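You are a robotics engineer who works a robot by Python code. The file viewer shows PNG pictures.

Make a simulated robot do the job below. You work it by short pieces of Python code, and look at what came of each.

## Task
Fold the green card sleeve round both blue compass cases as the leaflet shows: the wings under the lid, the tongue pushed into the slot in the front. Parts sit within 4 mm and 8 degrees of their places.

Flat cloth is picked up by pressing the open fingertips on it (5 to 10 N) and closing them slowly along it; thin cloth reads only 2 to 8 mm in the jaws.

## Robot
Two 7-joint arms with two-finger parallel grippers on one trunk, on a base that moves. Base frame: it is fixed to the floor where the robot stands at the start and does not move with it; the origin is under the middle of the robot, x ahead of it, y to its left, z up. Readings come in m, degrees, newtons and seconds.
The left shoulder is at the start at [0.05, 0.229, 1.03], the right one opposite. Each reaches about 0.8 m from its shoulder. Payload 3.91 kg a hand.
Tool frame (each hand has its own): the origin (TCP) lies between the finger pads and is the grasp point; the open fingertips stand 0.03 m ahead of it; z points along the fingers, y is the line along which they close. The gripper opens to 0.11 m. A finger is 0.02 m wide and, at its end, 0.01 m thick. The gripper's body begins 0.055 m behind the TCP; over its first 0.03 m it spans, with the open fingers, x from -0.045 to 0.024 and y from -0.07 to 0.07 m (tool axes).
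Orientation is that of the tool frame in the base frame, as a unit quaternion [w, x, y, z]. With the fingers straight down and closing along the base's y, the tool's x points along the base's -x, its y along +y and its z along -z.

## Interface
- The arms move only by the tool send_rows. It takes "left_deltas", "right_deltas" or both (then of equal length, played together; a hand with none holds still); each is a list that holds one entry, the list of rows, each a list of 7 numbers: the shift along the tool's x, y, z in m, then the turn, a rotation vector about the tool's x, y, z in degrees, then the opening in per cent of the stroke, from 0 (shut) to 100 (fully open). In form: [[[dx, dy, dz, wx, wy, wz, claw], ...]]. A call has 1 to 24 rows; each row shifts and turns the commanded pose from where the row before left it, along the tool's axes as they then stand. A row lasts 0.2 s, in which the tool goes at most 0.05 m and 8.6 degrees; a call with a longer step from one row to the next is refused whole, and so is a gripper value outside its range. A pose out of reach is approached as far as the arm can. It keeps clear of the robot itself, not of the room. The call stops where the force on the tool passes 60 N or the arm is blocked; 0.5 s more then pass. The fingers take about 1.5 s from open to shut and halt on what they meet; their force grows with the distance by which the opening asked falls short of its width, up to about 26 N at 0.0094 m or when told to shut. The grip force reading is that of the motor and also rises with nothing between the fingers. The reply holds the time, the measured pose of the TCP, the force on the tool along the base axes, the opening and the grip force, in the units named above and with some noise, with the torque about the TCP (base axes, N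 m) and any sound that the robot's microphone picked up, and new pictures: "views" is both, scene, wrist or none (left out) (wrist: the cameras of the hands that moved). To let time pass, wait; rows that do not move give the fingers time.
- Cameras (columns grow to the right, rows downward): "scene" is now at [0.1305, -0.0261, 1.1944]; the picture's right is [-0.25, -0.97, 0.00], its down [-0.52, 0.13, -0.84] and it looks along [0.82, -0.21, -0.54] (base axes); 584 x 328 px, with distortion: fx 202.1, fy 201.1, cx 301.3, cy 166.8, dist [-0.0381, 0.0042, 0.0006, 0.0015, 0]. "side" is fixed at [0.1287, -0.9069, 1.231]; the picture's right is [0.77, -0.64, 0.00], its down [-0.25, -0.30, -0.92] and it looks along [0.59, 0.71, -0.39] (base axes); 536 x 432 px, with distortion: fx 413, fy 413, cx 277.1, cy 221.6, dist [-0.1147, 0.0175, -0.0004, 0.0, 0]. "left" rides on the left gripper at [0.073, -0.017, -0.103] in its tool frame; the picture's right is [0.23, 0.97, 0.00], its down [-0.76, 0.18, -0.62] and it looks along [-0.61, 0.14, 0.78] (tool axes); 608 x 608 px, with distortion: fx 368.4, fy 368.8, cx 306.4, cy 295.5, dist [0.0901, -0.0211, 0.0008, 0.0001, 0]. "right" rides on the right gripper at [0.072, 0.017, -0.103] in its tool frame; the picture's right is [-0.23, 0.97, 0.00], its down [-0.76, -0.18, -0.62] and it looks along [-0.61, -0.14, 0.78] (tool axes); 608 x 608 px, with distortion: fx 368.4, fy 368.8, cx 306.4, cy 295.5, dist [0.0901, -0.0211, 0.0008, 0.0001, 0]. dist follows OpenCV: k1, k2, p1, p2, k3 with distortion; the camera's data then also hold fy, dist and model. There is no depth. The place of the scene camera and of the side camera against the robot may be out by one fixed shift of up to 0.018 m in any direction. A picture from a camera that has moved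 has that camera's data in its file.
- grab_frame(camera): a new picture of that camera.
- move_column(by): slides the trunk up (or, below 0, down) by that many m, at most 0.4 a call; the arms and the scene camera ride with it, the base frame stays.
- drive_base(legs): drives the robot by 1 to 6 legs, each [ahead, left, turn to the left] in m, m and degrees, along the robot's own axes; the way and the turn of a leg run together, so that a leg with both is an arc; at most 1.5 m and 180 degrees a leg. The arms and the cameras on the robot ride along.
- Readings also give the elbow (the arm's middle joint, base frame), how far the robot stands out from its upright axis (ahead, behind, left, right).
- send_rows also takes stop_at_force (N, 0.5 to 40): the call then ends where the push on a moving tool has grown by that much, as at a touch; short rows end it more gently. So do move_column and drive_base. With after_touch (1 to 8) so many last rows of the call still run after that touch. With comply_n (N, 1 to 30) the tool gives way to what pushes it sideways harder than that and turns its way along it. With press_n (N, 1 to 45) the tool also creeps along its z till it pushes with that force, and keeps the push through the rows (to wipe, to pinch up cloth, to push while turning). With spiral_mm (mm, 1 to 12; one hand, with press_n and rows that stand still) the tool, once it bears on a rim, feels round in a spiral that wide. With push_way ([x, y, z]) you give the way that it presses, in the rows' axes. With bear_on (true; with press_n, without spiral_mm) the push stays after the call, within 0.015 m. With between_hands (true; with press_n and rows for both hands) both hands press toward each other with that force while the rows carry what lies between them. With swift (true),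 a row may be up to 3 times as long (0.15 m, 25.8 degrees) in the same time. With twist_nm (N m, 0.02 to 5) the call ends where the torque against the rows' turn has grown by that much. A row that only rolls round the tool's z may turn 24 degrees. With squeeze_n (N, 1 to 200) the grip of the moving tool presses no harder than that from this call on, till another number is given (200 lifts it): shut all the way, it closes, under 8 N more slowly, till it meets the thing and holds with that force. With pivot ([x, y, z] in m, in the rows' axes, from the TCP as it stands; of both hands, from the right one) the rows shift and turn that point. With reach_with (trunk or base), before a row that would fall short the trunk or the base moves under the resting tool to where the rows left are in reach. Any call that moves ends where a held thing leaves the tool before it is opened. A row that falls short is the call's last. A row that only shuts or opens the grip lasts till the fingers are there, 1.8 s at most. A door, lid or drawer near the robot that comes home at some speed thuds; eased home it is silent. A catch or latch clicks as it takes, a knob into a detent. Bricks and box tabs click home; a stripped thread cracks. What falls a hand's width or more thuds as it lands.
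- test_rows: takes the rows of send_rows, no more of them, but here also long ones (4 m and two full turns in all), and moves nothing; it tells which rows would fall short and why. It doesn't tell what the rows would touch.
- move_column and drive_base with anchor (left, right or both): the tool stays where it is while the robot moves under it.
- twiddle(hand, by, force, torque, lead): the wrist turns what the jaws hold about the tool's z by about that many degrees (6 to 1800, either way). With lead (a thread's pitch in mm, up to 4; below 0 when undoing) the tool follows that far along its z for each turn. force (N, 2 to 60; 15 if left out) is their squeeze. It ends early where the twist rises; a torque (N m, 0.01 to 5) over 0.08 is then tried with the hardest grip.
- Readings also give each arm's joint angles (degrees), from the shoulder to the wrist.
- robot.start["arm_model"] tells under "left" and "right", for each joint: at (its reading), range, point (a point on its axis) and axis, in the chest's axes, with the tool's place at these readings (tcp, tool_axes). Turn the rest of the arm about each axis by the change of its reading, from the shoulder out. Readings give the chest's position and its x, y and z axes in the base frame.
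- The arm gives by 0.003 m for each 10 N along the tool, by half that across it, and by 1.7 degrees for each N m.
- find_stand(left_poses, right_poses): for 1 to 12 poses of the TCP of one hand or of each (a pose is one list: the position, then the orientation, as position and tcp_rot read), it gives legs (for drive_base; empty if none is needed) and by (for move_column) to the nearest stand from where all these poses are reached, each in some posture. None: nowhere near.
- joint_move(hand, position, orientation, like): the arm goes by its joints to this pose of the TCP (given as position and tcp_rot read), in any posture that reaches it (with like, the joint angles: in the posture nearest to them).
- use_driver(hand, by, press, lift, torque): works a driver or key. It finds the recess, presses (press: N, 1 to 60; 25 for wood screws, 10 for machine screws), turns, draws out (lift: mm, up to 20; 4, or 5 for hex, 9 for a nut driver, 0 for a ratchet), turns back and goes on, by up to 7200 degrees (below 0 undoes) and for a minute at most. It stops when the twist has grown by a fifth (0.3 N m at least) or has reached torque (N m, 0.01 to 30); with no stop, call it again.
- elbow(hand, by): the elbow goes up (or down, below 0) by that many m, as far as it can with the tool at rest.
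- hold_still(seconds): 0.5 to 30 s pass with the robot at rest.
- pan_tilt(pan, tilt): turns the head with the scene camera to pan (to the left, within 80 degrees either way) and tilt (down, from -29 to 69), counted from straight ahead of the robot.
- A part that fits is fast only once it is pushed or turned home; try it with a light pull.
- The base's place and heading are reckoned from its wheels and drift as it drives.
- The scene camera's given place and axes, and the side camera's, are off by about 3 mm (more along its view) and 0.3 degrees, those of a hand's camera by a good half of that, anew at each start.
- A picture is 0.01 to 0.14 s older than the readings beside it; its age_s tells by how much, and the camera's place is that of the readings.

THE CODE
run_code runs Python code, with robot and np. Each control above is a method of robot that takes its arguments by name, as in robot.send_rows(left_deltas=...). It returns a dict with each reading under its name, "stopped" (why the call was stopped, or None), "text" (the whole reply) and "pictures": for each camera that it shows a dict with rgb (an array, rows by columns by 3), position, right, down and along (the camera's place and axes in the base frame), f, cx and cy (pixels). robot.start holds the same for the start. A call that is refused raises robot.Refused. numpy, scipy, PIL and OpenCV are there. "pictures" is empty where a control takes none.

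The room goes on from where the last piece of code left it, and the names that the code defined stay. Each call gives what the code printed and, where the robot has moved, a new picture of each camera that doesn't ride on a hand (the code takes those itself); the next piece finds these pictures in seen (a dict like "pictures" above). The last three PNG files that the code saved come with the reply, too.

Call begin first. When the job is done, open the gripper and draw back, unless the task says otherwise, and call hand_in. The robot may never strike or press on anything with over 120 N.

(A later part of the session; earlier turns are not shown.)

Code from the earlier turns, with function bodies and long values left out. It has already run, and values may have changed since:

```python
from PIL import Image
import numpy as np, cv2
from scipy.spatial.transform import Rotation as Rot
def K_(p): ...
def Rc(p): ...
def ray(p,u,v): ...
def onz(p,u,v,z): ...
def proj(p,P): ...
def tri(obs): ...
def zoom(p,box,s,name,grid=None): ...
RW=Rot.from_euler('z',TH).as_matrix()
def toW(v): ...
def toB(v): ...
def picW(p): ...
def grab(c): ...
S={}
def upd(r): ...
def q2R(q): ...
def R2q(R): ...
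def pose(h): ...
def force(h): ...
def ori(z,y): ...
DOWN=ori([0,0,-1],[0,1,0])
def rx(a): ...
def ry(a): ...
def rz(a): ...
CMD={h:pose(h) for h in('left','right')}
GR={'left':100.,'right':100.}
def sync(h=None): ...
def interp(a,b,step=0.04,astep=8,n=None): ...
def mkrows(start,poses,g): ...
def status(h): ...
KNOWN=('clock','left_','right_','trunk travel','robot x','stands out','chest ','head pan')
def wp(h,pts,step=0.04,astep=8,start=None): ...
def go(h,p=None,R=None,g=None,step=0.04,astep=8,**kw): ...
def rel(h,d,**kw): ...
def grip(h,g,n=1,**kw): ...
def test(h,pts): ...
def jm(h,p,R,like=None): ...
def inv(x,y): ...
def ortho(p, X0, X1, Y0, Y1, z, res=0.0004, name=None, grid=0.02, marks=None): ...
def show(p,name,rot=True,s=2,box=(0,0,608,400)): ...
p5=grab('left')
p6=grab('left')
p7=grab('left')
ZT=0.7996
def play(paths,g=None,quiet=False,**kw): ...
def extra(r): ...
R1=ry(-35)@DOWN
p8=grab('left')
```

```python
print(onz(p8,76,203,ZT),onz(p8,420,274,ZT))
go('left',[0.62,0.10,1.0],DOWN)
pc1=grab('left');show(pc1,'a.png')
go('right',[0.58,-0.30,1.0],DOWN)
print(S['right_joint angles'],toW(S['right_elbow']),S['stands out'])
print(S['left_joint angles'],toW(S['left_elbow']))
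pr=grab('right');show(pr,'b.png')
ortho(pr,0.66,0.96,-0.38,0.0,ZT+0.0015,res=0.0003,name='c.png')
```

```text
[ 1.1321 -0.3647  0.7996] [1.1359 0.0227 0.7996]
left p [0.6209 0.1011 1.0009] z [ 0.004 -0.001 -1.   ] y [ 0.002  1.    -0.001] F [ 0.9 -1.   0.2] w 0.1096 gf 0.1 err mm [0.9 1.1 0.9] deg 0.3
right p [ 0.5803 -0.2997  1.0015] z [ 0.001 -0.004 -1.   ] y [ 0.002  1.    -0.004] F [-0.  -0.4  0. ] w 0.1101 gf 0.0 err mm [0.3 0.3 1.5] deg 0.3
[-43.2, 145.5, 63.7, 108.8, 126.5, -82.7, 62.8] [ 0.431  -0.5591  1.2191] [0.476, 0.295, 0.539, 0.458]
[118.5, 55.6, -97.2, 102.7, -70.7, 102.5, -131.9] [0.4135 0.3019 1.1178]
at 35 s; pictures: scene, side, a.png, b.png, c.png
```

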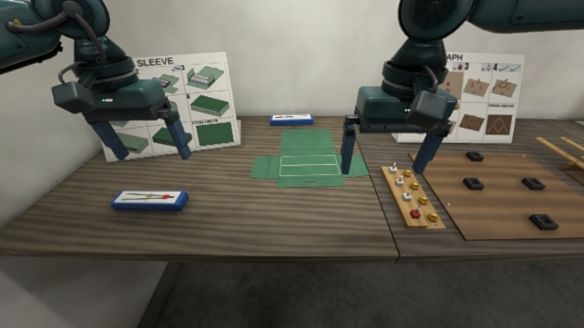

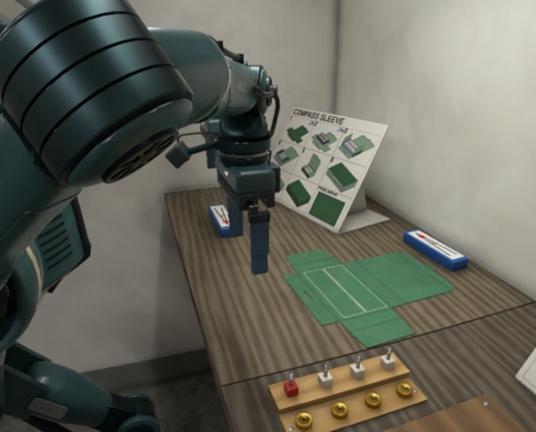

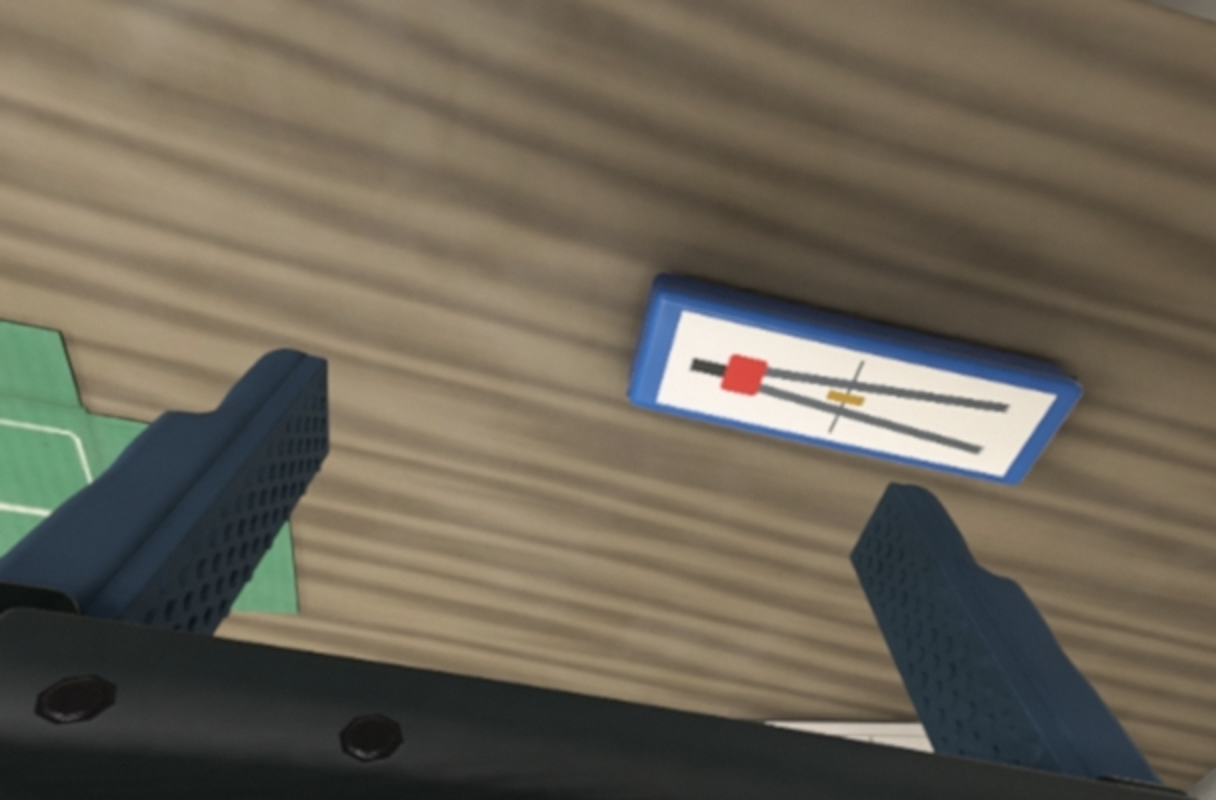

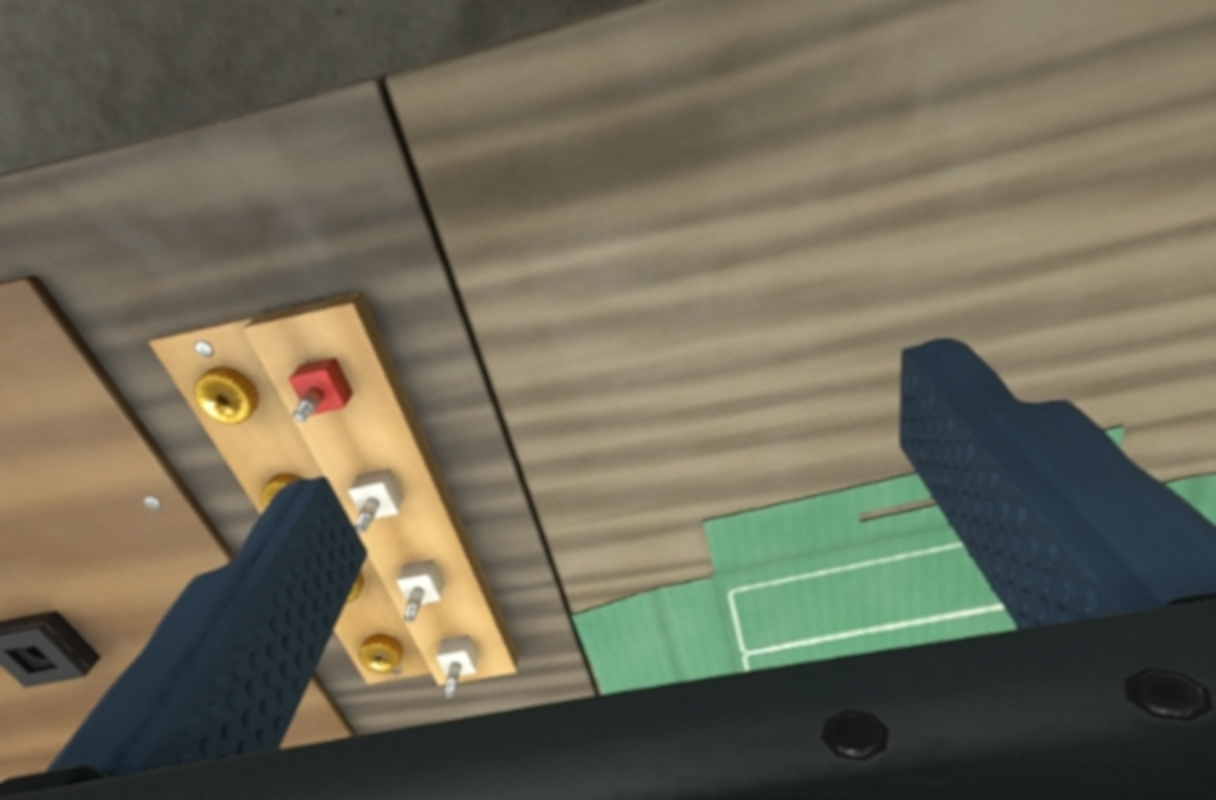

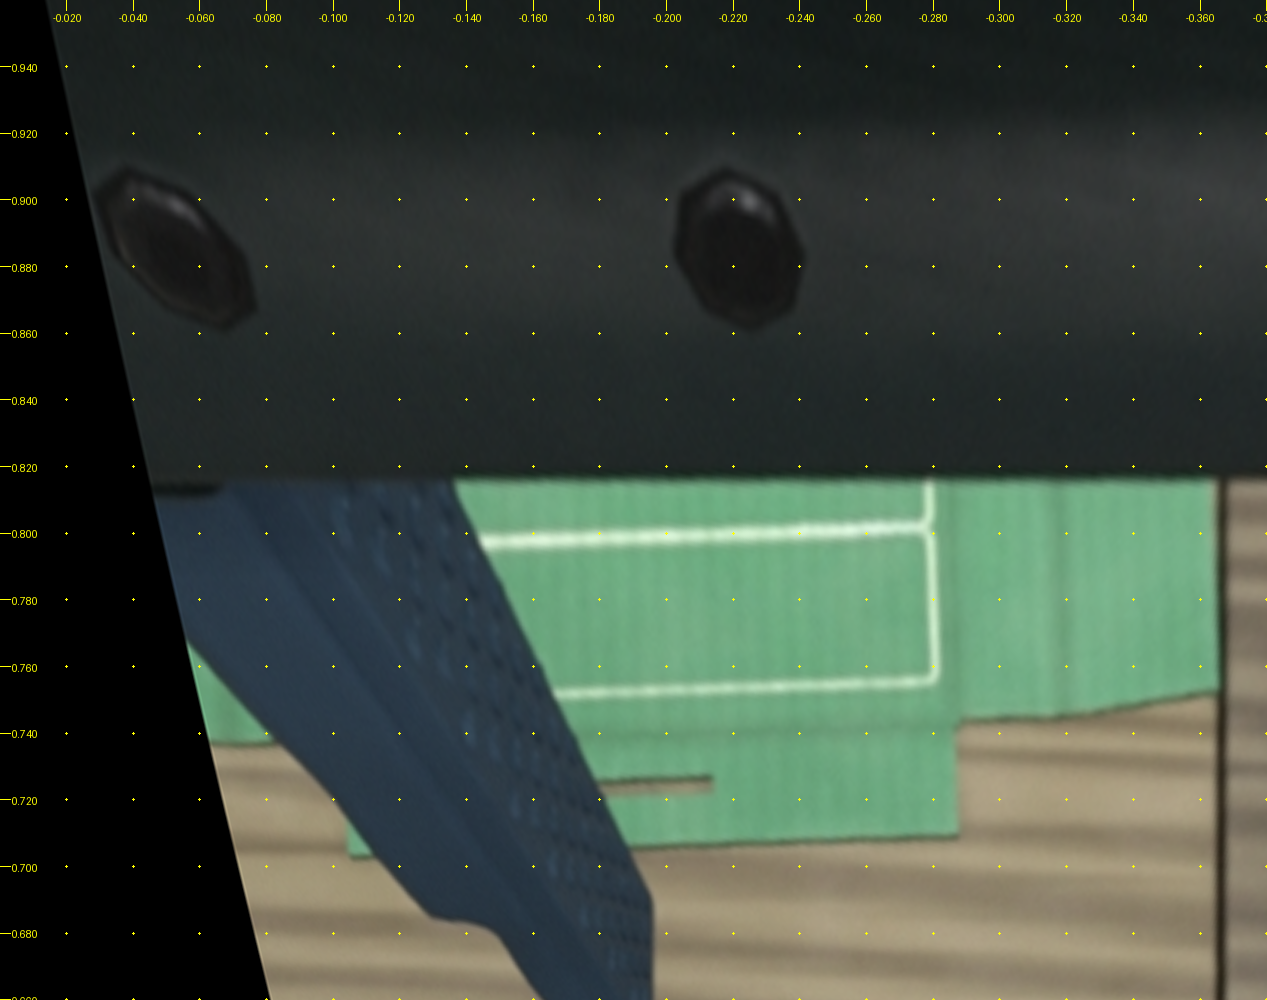

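```python
def drive(legs):
    r=upd(robot.drive_base(legs=legs));extra(r);sync()
    x,y,hd=S['robot x, y, heading'];print('robot W',toW([x,y,0])[:2],round(hd+20.5,1));return r
drive([[0.07,0,0]])
Rs=rz(2)@DOWN
go('right',[0.79,-0.193,0.90],Rs)
go('right',[0.79,-0.193,0.84],Rs)
r=go('right',[0.79,-0.193,0.82],Rs,step=0.0015,stop_at_force=3)
pr=grab('right');show(pr,'a.png')
print(S['right_joint angles'],toW(S['right_elbow']))
```

```text
robot W [ 0.2605 -0.1671] -0.3
   >> right hand out of reach, approached as far as the arm can: row 2 (row 2: joint 1, 2 at its end (1 is at the shoulder); short by 0.023 m and 0.0 degrees)
right p [ 0.6807 -0.2775  0.9788] z [ 0.  0. -1.] y [-0.008  1.     0.   ] F [ 0.1 -0.5 -0.7] w 0.1101 gf 0.0 err mm [-109.3  -84.5   78.8] deg 1.5
right p [ 0.6804 -0.2776  0.9179] z [ 0.  0. -1.] y [-0.008  1.     0.   ] F [0.5 0.4 0. ] w 0.1101 gf 0.1 err mm [-109.6  -84.6   77.9] deg 1.5
right p [ 0.6809 -0.2792  0.899 ] z [ 0.  0. -1.] y [-0.008  1.     0.   ] F [-0.5  0.4  0.7] w 0.1101 gf 0.0 err mm [-109.1  -86.2   79. ] deg 1.5
[-66.5, 146.9, 72.8, 107.6, 107.7, -80.7, 69.5] [ 0.5614 -0.5519  1.1325]
at 42 s; pictures: scene, side, a.png
```

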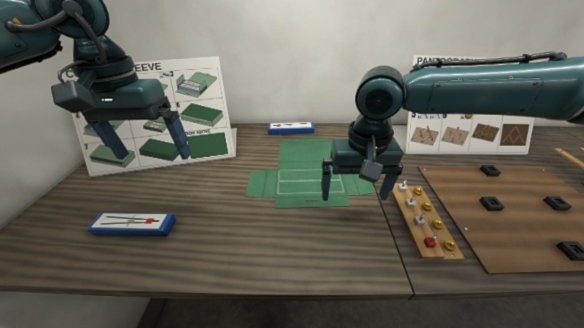

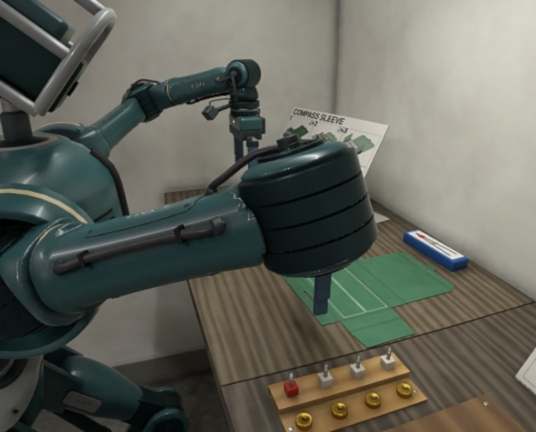

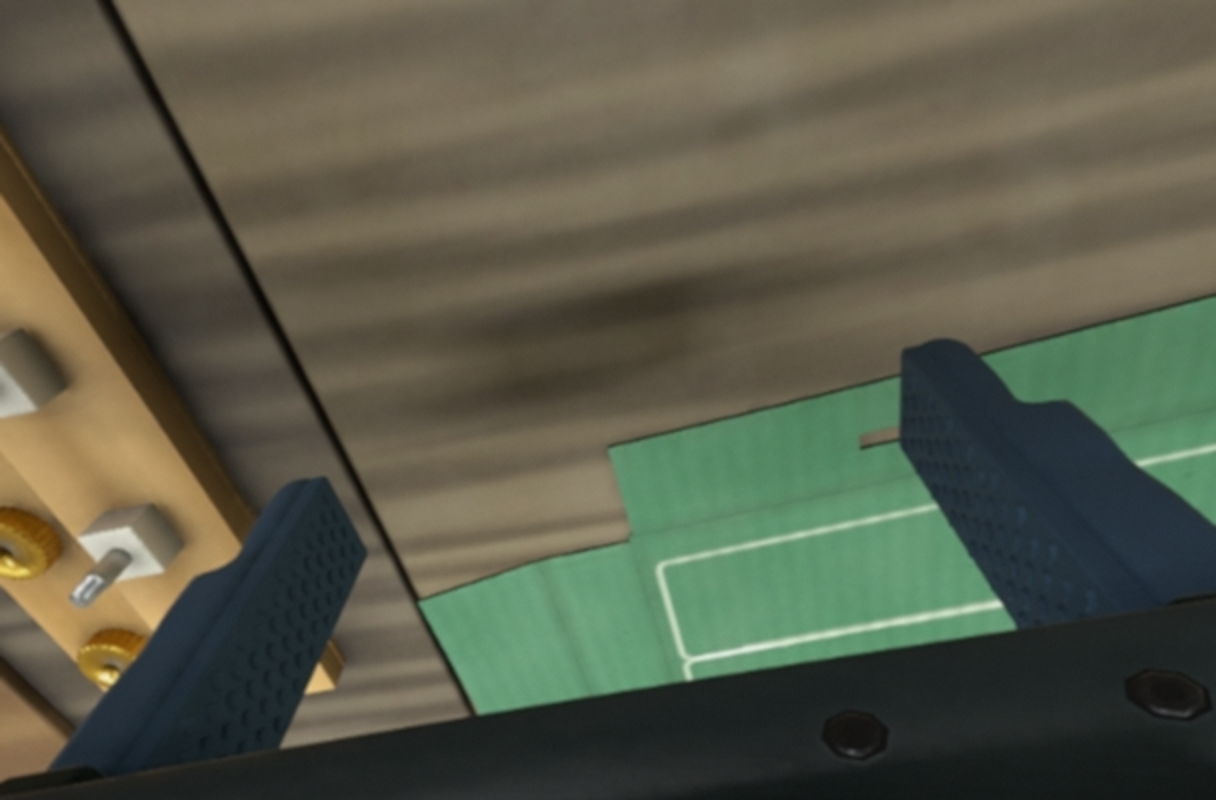

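```python
sync('right')
AM=robot.start['arm_model']
def fk(h,q,full=False):
    m=AM[h];R=np.eye(3);t=np.zeros(3);pts=[];axs=[]
    for i in range(7):
        a=np.array(m['axis'][i]);a=a/np.linalg.norm(a);p=np.array(m['point'][i])
        pts.append(R@p+t);axs.append(R@a)
        Ri=Rot.from_rotvec(a*np.radians(q[i]-m['at'][i])).as_matrix()
        t=t+R@(p-Ri@p);R=R@Ri
    P=R@np.array(m['tcp'])+t;Rt=R@np.array(m['tool_axes']).T
    return (P,Rt,pts,axs) if full else (P,Rt)
def chest(): return toW(S['chest position']),RW.T@np.array(S['chest axes']).T
c,C=chest()
for h in('left','right'):
    P,R=fk(h,S[h+'_joint angles']);print(c+C@P,pose(h)[0],np.degrees(Rot.from_matrix((C@R).T@pose(h)[1]).magnitude()))
ql=np.array(S['left_joint angles']);Pl,Rl_=fk('left',ql)
import itertools
M=np.diag([1,-1,1])
for sg in itertools.product([1,-1],repeat=4):
    q=ql*np.array([1,1,sg[0],1,sg[1],sg[2],sg[3]]);P,R=fk('right',q)
    if np.linalg.norm(P-M@Pl)<0.02: print(sg,P,R.round(2))
print(Pl,Rl_.round(2))
```

```text
[0.6902 0.1007 1.0014] [0.6893 0.1012 1.0002] 0.14040056847579685
[ 0.6807 -0.2783  0.9   ] [ 0.6809 -0.2792  0.899 ] 0.07412822634303089
(1, 1, 1, 1) [ 0.4281 -0.2696 -0.0286] [[-1. -0.  0.]
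 [-0.  1. -0.]
 [-0. -0. -1.]]
(1, 1, 1, -1) [ 0.4281 -0.2696 -0.0286] [[ 0.11 -0.99  0.  ]
 [-0.99 -0.11 -0.  ]
 [ 0.   -0.   -1.  ]]
[ 0.4281  0.2696 -0.0287] [[-1.  0.  0.]
 [ 0.  1.  0.]
 [-0.  0. -1.]]
at 42 s; pictures: none, as the robot has not moved
```

```python
from scipy.optimize import least_squares
LO=np.array([r_[0] for r_ in AM['left']['range']]);HI=np.array([r_[1] for r_ in AM['left']['range']])
def ik(h,p,R,q0,ch=None,w=0.0005,marg=3):
    c,C=ch or chest();Pt=C.T@(np.array(p)-c);Rt=C.T@R;q0=np.clip(np.array(q0,float),LO+marg+.1,HI-marg-.1)
    def f(q):
        P,Rr=fk(h,q);return np.r_[(P-Pt)*10,Rot.from_matrix(Rr.T@Rt).as_rotvec()*2,(q-q0)*w*0.1]
    s=least_squares(f,q0,bounds=(LO+marg,HI-marg));e=f(s.x)
    return s.x.round(1),round(np.linalg.norm(e[:3])*100,1),round(np.degrees(np.linalg.norm(e[3:6])/2),1),(c+C@fk(h,s.x,True)[2][3]).round(3)
class Short(Exception): pass
_play2=play
def play(paths,g=None,quiet=False,**kw):
    n=max(len(v) for v in paths.values()); g=g or {}
    paths={h:list(v)+[v[-1]]*(n-len(v)) for h,v in paths.items()}
    for i in range(0,n,24):
        gg={h:((list(x)+[x[-1]]*n)[i:min(n,i+24)] if isinstance(x,(list,np.ndarray)) else x) for h,x in g.items()}
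        r=_play2({h:v[i:i+24] for h,v in paths.items()},gg,quiet=True,**kw)
        if 'out of reach' in r['text'] or (r['stopped'] and 'as much as was asked' not in r['stopped']):
            for h in paths: sync(h);status(h)
            raise Short(r['stopped'] or 'short')
        if r['stopped']: break
    if not quiet:
        for h in paths: status(h)
    return r
go('right',[0.62,-0.35,1.08],DOWN)
qa=np.array(S['right_joint angles']);print(qa)
res=ik('right',[0.64,-0.40,1.08],DOWN,ql);print(res)
c,C=chest()
for t in np.linspace(0,1,11):
    P,R,pts,_=fk('right',qa+(res[0]-qa)*t,True);print(round(t,1),(c+C@P).round(2),(c+C@pts[3]).round(2),(C@R)[:,2].round(2))
```

```text
right p [ 0.6185 -0.3488  1.0797] z [ 0.002  0.002 -1.   ] y [-0.002  1.     0.002] F [-0.4  0.2 -0.1] w 0.1101 gf 0.0 err mm [-1.5  1.2 -0.3] deg 0.2
[ -42.5  135.1   78.   107.6  128.3 -101.    62.9]
(array([ 127.9,   51.2,  -92.3,  104.1,  -59.2,  109.8, -122.2]), np.float64(0.0), np.float64(0.0), array([ 0.477, -0.627,  1.159]))
0.0 [ 0.62 -0.35  1.08] [ 0.47 -0.6   1.2 ] [ 0.  0. -1.]
0.1 [ 0.71 -0.42  1.13] [ 0.41 -0.64  1.21] [ 0.53  0.06 -0.84]
0.2 [ 0.75 -0.51  1.21] [ 0.35 -0.66  1.19] [ 0.89  0.01 -0.45]
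0.3 [ 0.74 -0.58  1.28] [ 0.31 -0.69  1.15] [ 1.   -0.01 -0.01]
0.4 [ 0.72 -0.61  1.32] [ 0.3 -0.7  1.1] [0.93 0.09 0.36]
0.5 [ 0.7  -0.58  1.33] [ 0.32 -0.71  1.05] [0.75 0.33 0.57]
0.6 [ 0.68 -0.51  1.31] [ 0.35 -0.71  1.03] [0.5  0.66 0.57]
0.7 [ 0.66 -0.42  1.26] [ 0.4  -0.7   1.03] [0.2  0.93 0.3 ]
0.8 [ 0.63 -0.35  1.18] [ 0.44 -0.68  1.05] [-0.05  0.98 -0.22]
0.9 [ 0.63 -0.34  1.1 ] [ 0.47 -0.66  1.1 ] [-0.11  0.64 -0.76]
1.0 [ 0.64 -0.4   1.08] [ 0.48 -0.63  1.16] [ 0.  0. -1.]
at 43 s; pictures: scene, side
```

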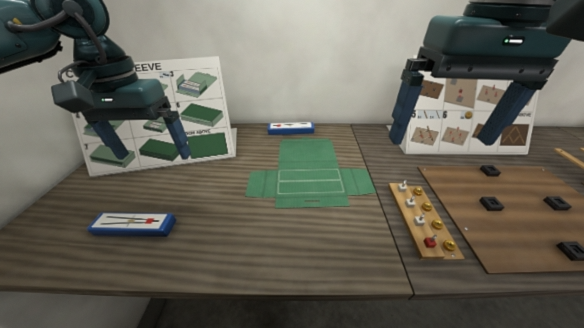

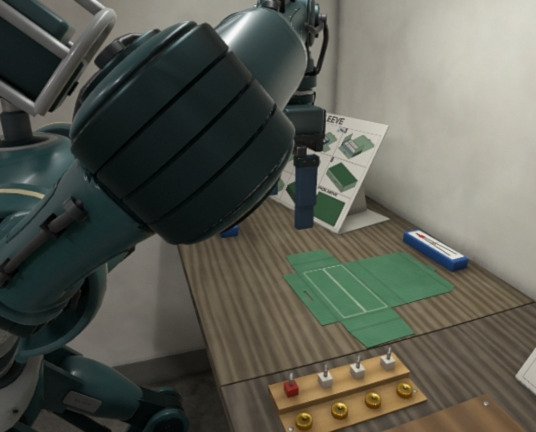

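```python
try:
    jm('right',[0.64,-0.40,1.08],DOWN,like=[float(x) for x in res[0]])
except robot.Refused as e: print('refused',e)
```

```text
right p [ 0.6407 -0.4013  1.0782] z [-0.002 -0.002 -1.   ] y [-0.002  1.    -0.002] F [-0.8  0.5 -0.2] w 0.1101 gf 0.1 err mm [ 0.7 -1.3 -1.8] deg 0.2
[127.3, 51.2, -91.8, 103.8, -59.5, 110.3, -122.4]
at 50 s; pictures: scene, side
```

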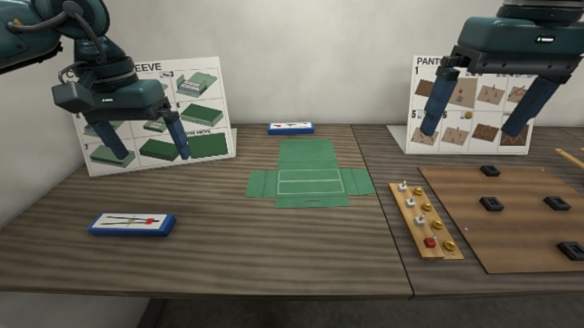

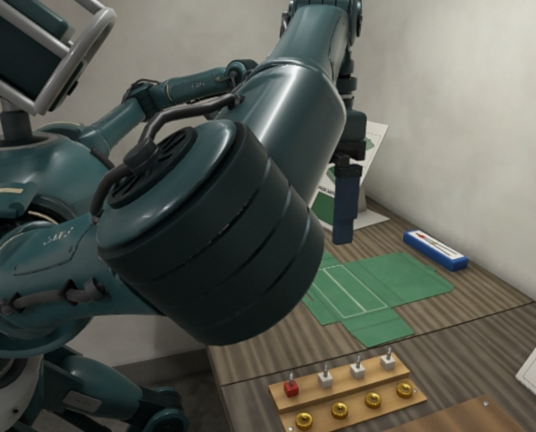

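```python
go('right',[0.79,-0.193,0.92],Rs)
go('right',[0.79,-0.193,0.84],Rs)
r=go('right',[0.79,-0.193,0.82],Rs,step=0.0015,stop_at_force=3)
pr=grab('right');show(pr,'a.png')
print(S['right_joint angles'],toW(S['right_elbow']))
test('right',[([0.602,-0.08,0.83],DOWN)])
```

```text
right p [ 0.7895 -0.1939  0.9189] z [-0.002 -0.002 -1.   ] y [-0.038  0.999 -0.002] F [0.2 0.2 0.1] w 0.1101 gf 0.1 err mm [-0.5 -0.9 -1.1] deg 0.3
right p [ 0.7896 -0.1954  0.8389] z [ 0.    -0.002 -1.   ] y [-0.036  0.999 -0.002] F [-0.7 -0.2 -0.3] w 0.1101 gf 0.0 err mm [-0.4 -2.4 -1.1] deg 0.1
   >> stopped in row 9 (right hand): the force on the tool changed by as much as was asked; the commanded pose now lies on the row's line, as far along as the tool got
right p [ 0.7893 -0.1933  0.833 ] z [ 0.002  0.    -1.   ] y [-0.036  0.999  0.   ] F [-0.1 -0.   0.3] w 0.1101 gf 0.0 err mm [-0.7 -0.3  0. ] deg 0.1
[98.7, 10.3, -106.2, 70.7, -76.9, 79.3, -124.2] [ 0.6178 -0.4348  1.0716]
every row is in reach
at 55 s; pictures: scene, side, a.png
```

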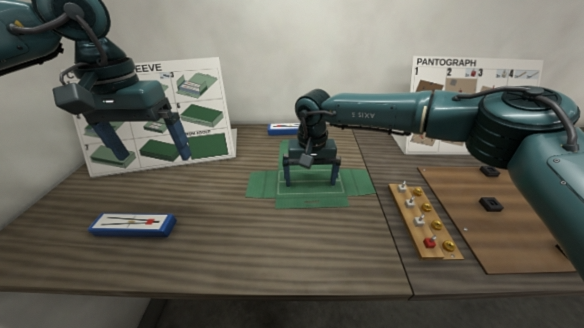

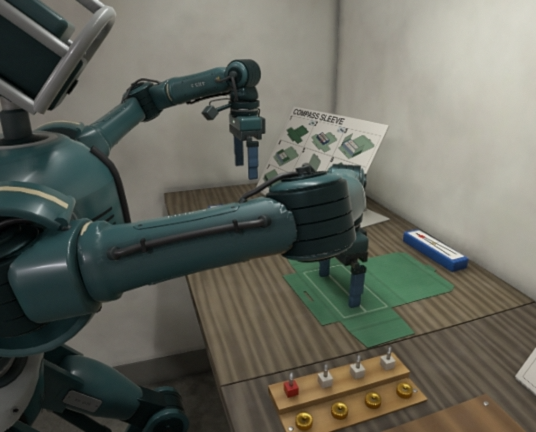

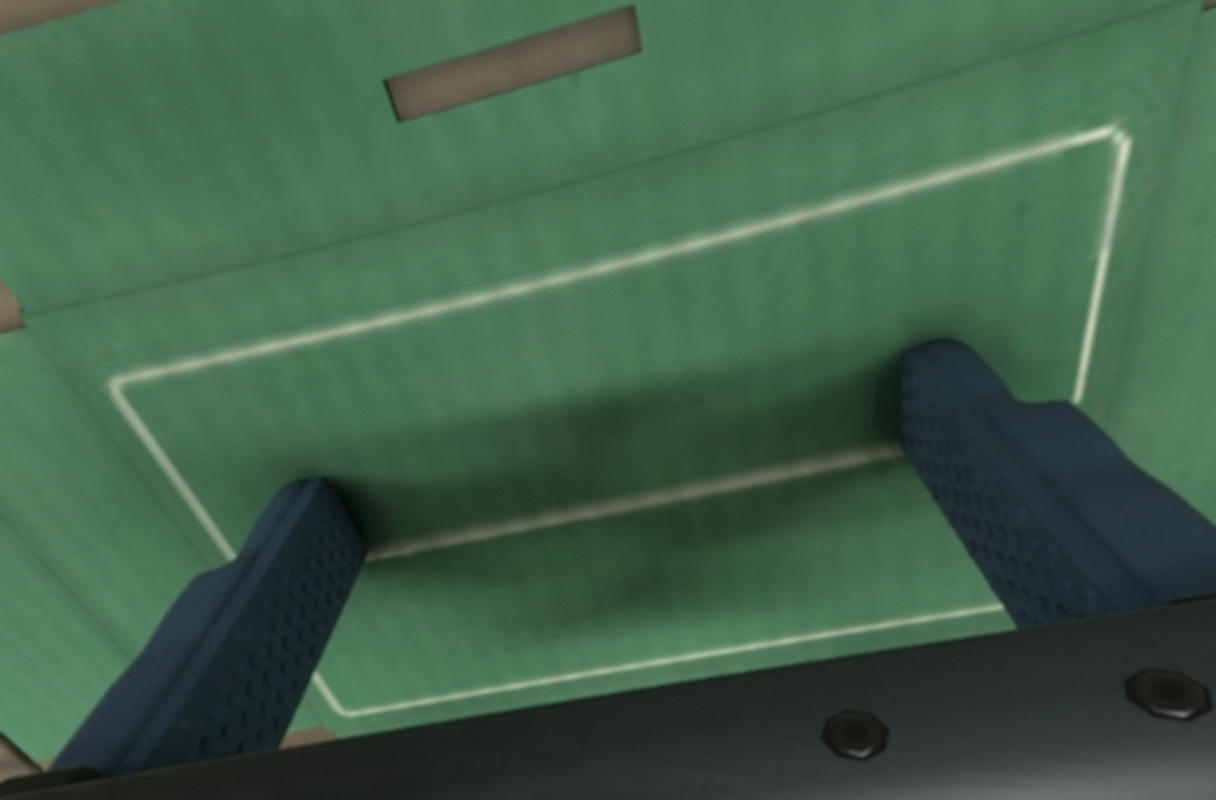

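```python
r=play({'right':[CMD['right']]*4},press_n=5)
p0_=CMD['right'][0].copy()
r=go('right',p0_+np.array([-0.02,0.005,0]),Rs,step=0.004,press_n=5)
pr2=grab('right');show(pr2,'a.png')
```

```text
right p [ 0.7893 -0.1933  0.8329] z [ 0.002  0.    -1.   ] y [-0.036  0.999  0.   ] F [-0.4 -0.5  5.9] w 0.11 gf 0.1 err mm [-0.7 -0.3 -0.1] deg 0.1
right p [ 0.7699 -0.1887  0.8316] z [ 0.004  0.001 -1.   ] y [-0.034  0.999  0.001] F [ 1.4 -0.3  5.2] w 0.1101 gf 0.0 err mm [-0.1 -0.7 -1.4] deg 0.2
at 57 s; pictures: scene, side, a.png
```

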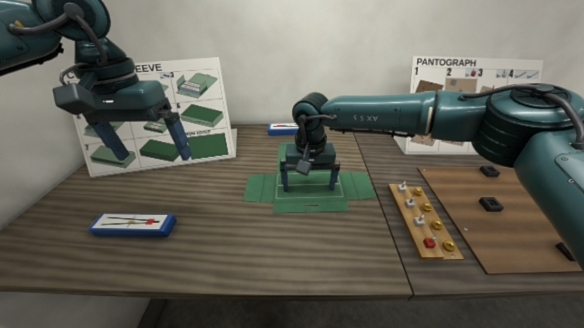

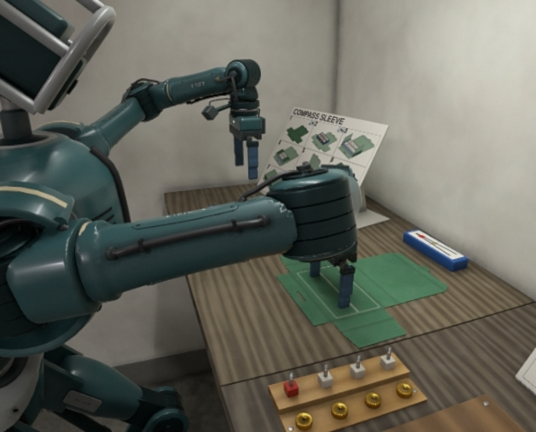

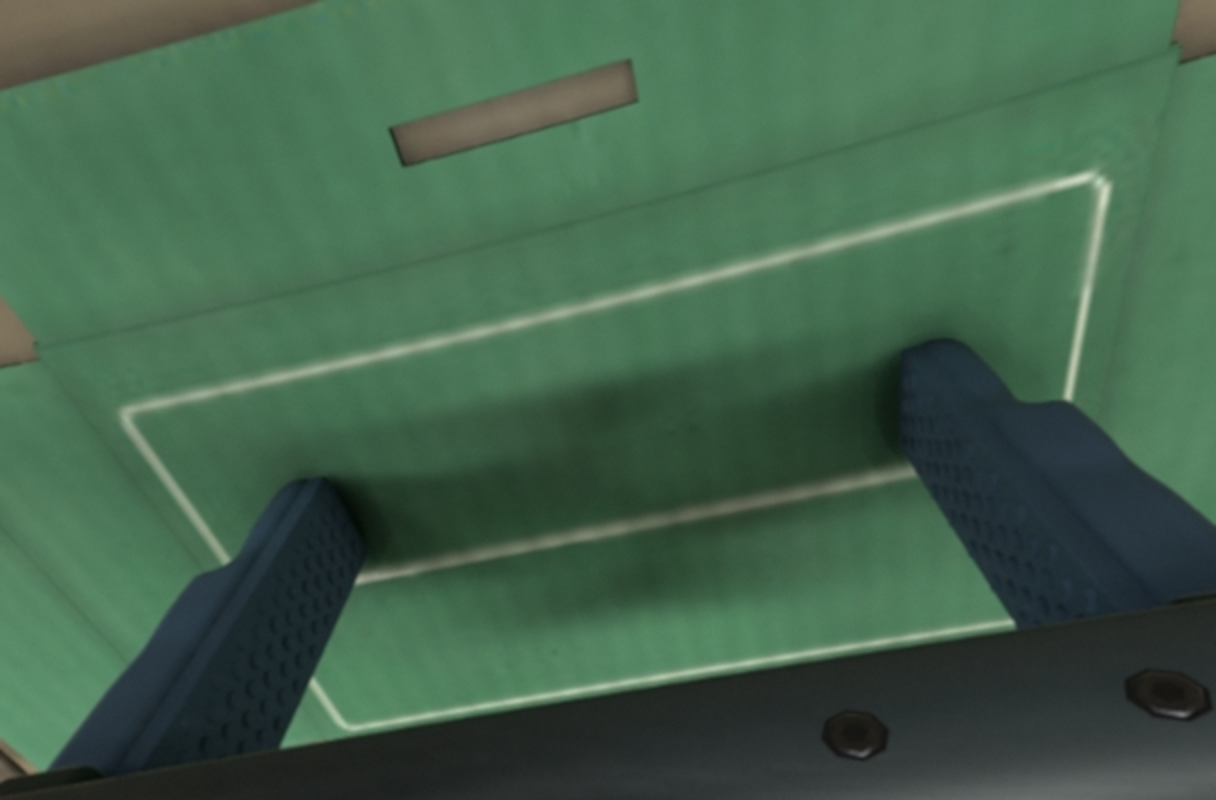

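```python
z_=CMD['right'][0][2]
r=go('right',[0.605,-0.085,z_],DOWN,step=0.009,press_n=5)
pr2=grab('right');show(pr2,'a.png')
sync('right')
go('right',[0.605,-0.085,0.87],DOWN,step=0.01)
go('right',[0.56,-0.085,0.98],DOWN)
pr=grab('right');show(pr,'b.png')
ortho(pr,0.48,0.80,-0.28,0.12,ZT+0.0015,res=0.0003,name='c.png')
```

```text
right p [ 0.6057 -0.0874  0.8306] z [ 0.001 -0.006 -1.   ] y [-0.002  1.    -0.006] F [ 1.9 -0.7  7.7] w 0.1101 gf 0.0 err mm [ 0.7 -2.4 -2.4] deg 0.4
right p [ 0.6035 -0.0816  0.8683] z [-0.001  0.004 -1.   ] y [-0.002  1.     0.004] F [0.2 0.2 0.4] w 0.1101 gf 0.1 err mm [-1.5  3.4 -1.7] deg 0.3
right p [ 0.5601 -0.0842  0.9813] z [-0.004  0.001 -1.   ] y [0.    1.    0.001] F [ 0.7 -0.9  0.5] w 0.1101 gf 0.0 err mm [0.1 0.8 1.3] deg 0.3
at 65 s; pictures: scene, side, a.png, b.png, c.png
```

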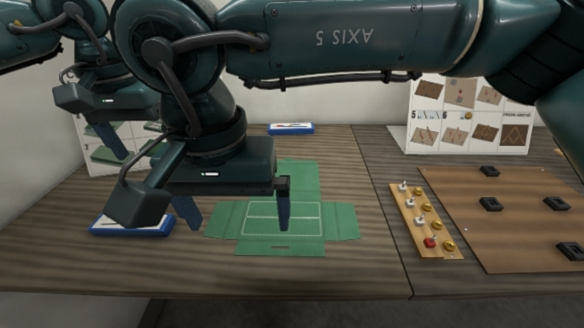

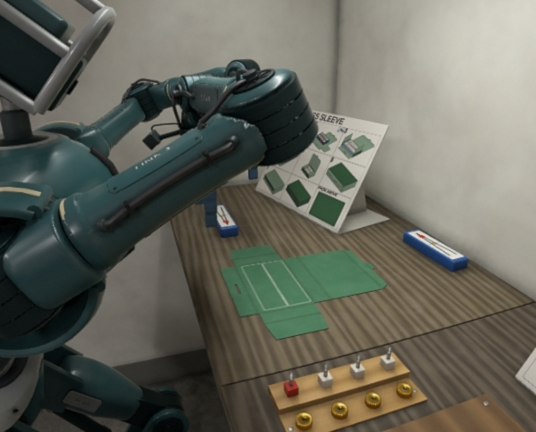

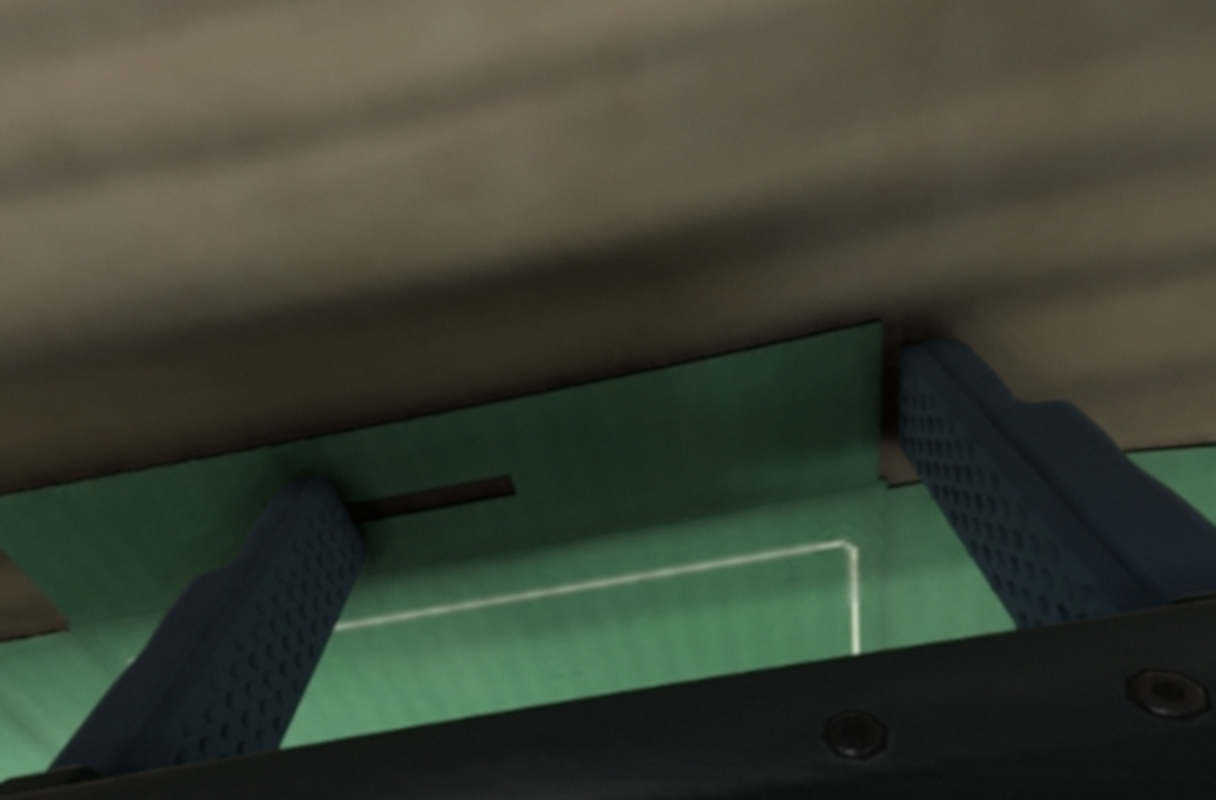

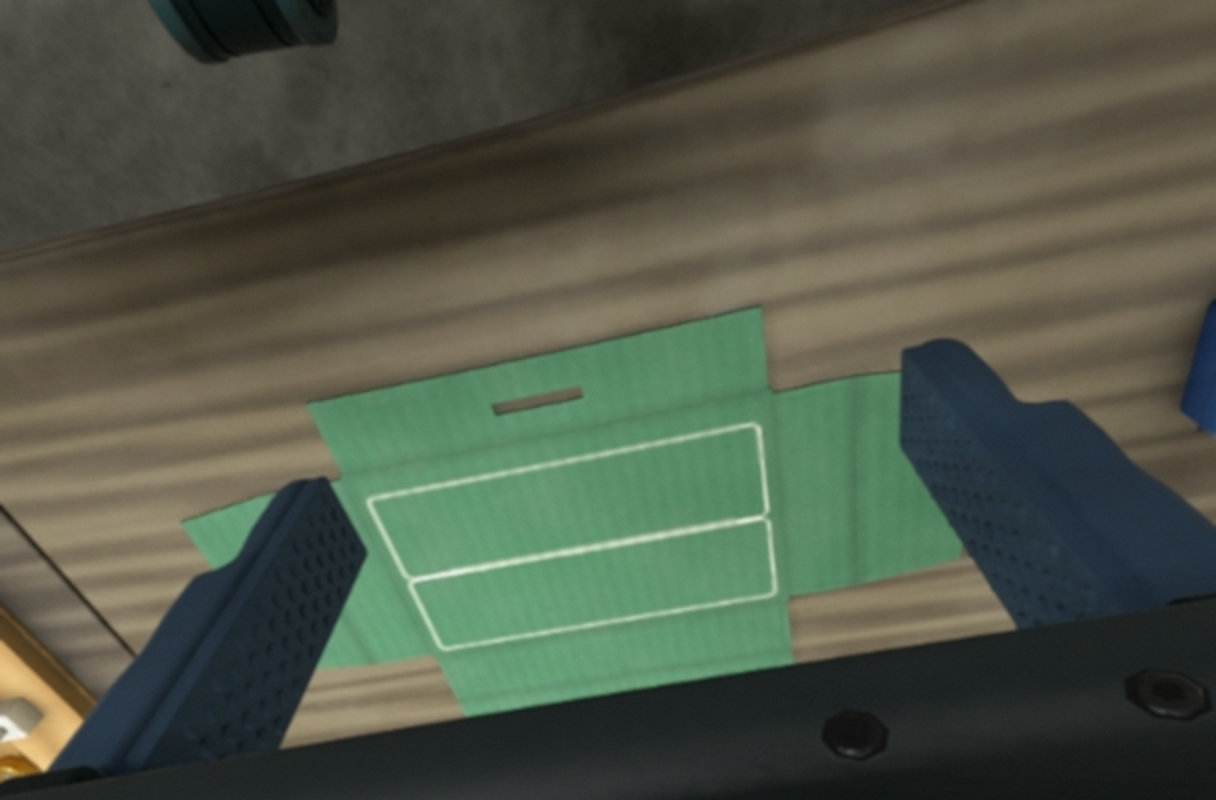

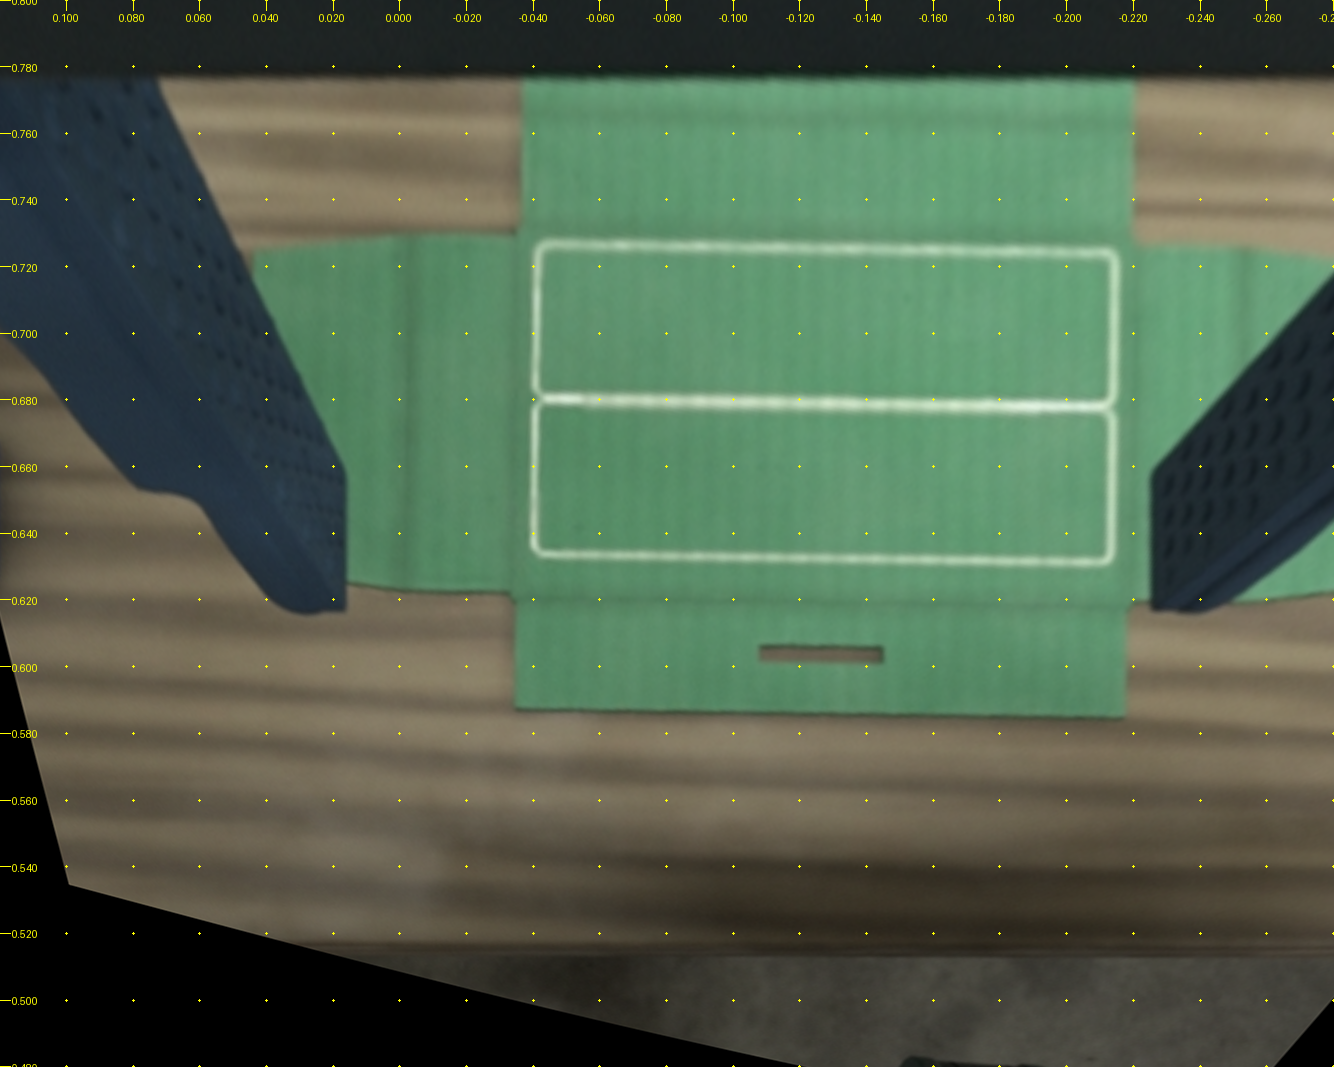

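```python
CAL=[]
def snap(h):
    r=upd(robot.hold_still(seconds=0.5))
    rr=robot.grab_frame(camera=h);p=picW(rr['pictures'][h]);p['tcp']=pose(h);p['h']=h;return p
go('left',[0.62,0.22,1.0],DOWN)
ctr=np.array([0.679,-0.127,0])
def viewpose(yaw,tilt,dist,c=None,zc=ZT):
    R=rz(yaw)@ry(-tilt)@DOWN;c=ctr if c is None else c
    return np.array([c[0],c[1],zc])-R[:,2]*dist,R
for h,sg in(('right',-1),('left',1)):
    for yaw,tilt,dist in[(0,0,0.15),(0,20,0.11),(-35,0,0.09),(0,0,0.08),(90,0,0.15),(90,-15,0.11),(180,0,0.15),(180,-15,0.10),(90,0,0.15),(0,0,0.16)]:
        p,R=viewpose(sg*yaw,tilt,dist)
        try: go(h,p,R,quiet=True)
        except Short: continue
        CAL.append(snap(h))
    print(S[h+'_joint angles'])
    go(h,[0.62,-0.127+sg*0.3,1.0],DOWN)
M_=np.vstack([np.hstack([cv2.resize(c['rgb'][:380],(304,190)) for c in (CAL+CAL)[i*5:i*5+5]]) for i in range(4)]);Image.fromarray(M_).save('a.png');print(len(CAL))
```

```text
left p [0.6207 0.2211 1.0002] z [ 0.004 -0.001 -1.   ] y [ 0.002  1.    -0.001] F [ 0.4 -0.5 -0.3] w 0.1096 gf 0.0 err mm [0.7 1.1 0.2] deg 0.3
[110.8, 7.5, -93.6, 86.8, -69.2, 89.9, -101.1]
right p [ 0.6187 -0.4258  0.9964] z [ 0.    0.01 -1.  ] y [0.002 1.    0.01 ] F [-0.4 -0.  -0.2] w 0.1101 gf 0.1 err mm [-1.3  1.2 -3.6] deg 0.6
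[114.2, 21.8, -97.9, 98.1, -67.6, 88.2, -105.4]
left p [0.621  0.174  0.9992] z [-0.001 -0.006 -1.   ] y [-0.002  1.    -0.006] F [ 0.7 -0.1 -0.4] w 0.1096 gf 0.1 err mm [ 1.   1.  -0.8] deg 0.4
20
at 117 s; pictures: scene, side, a.png
```

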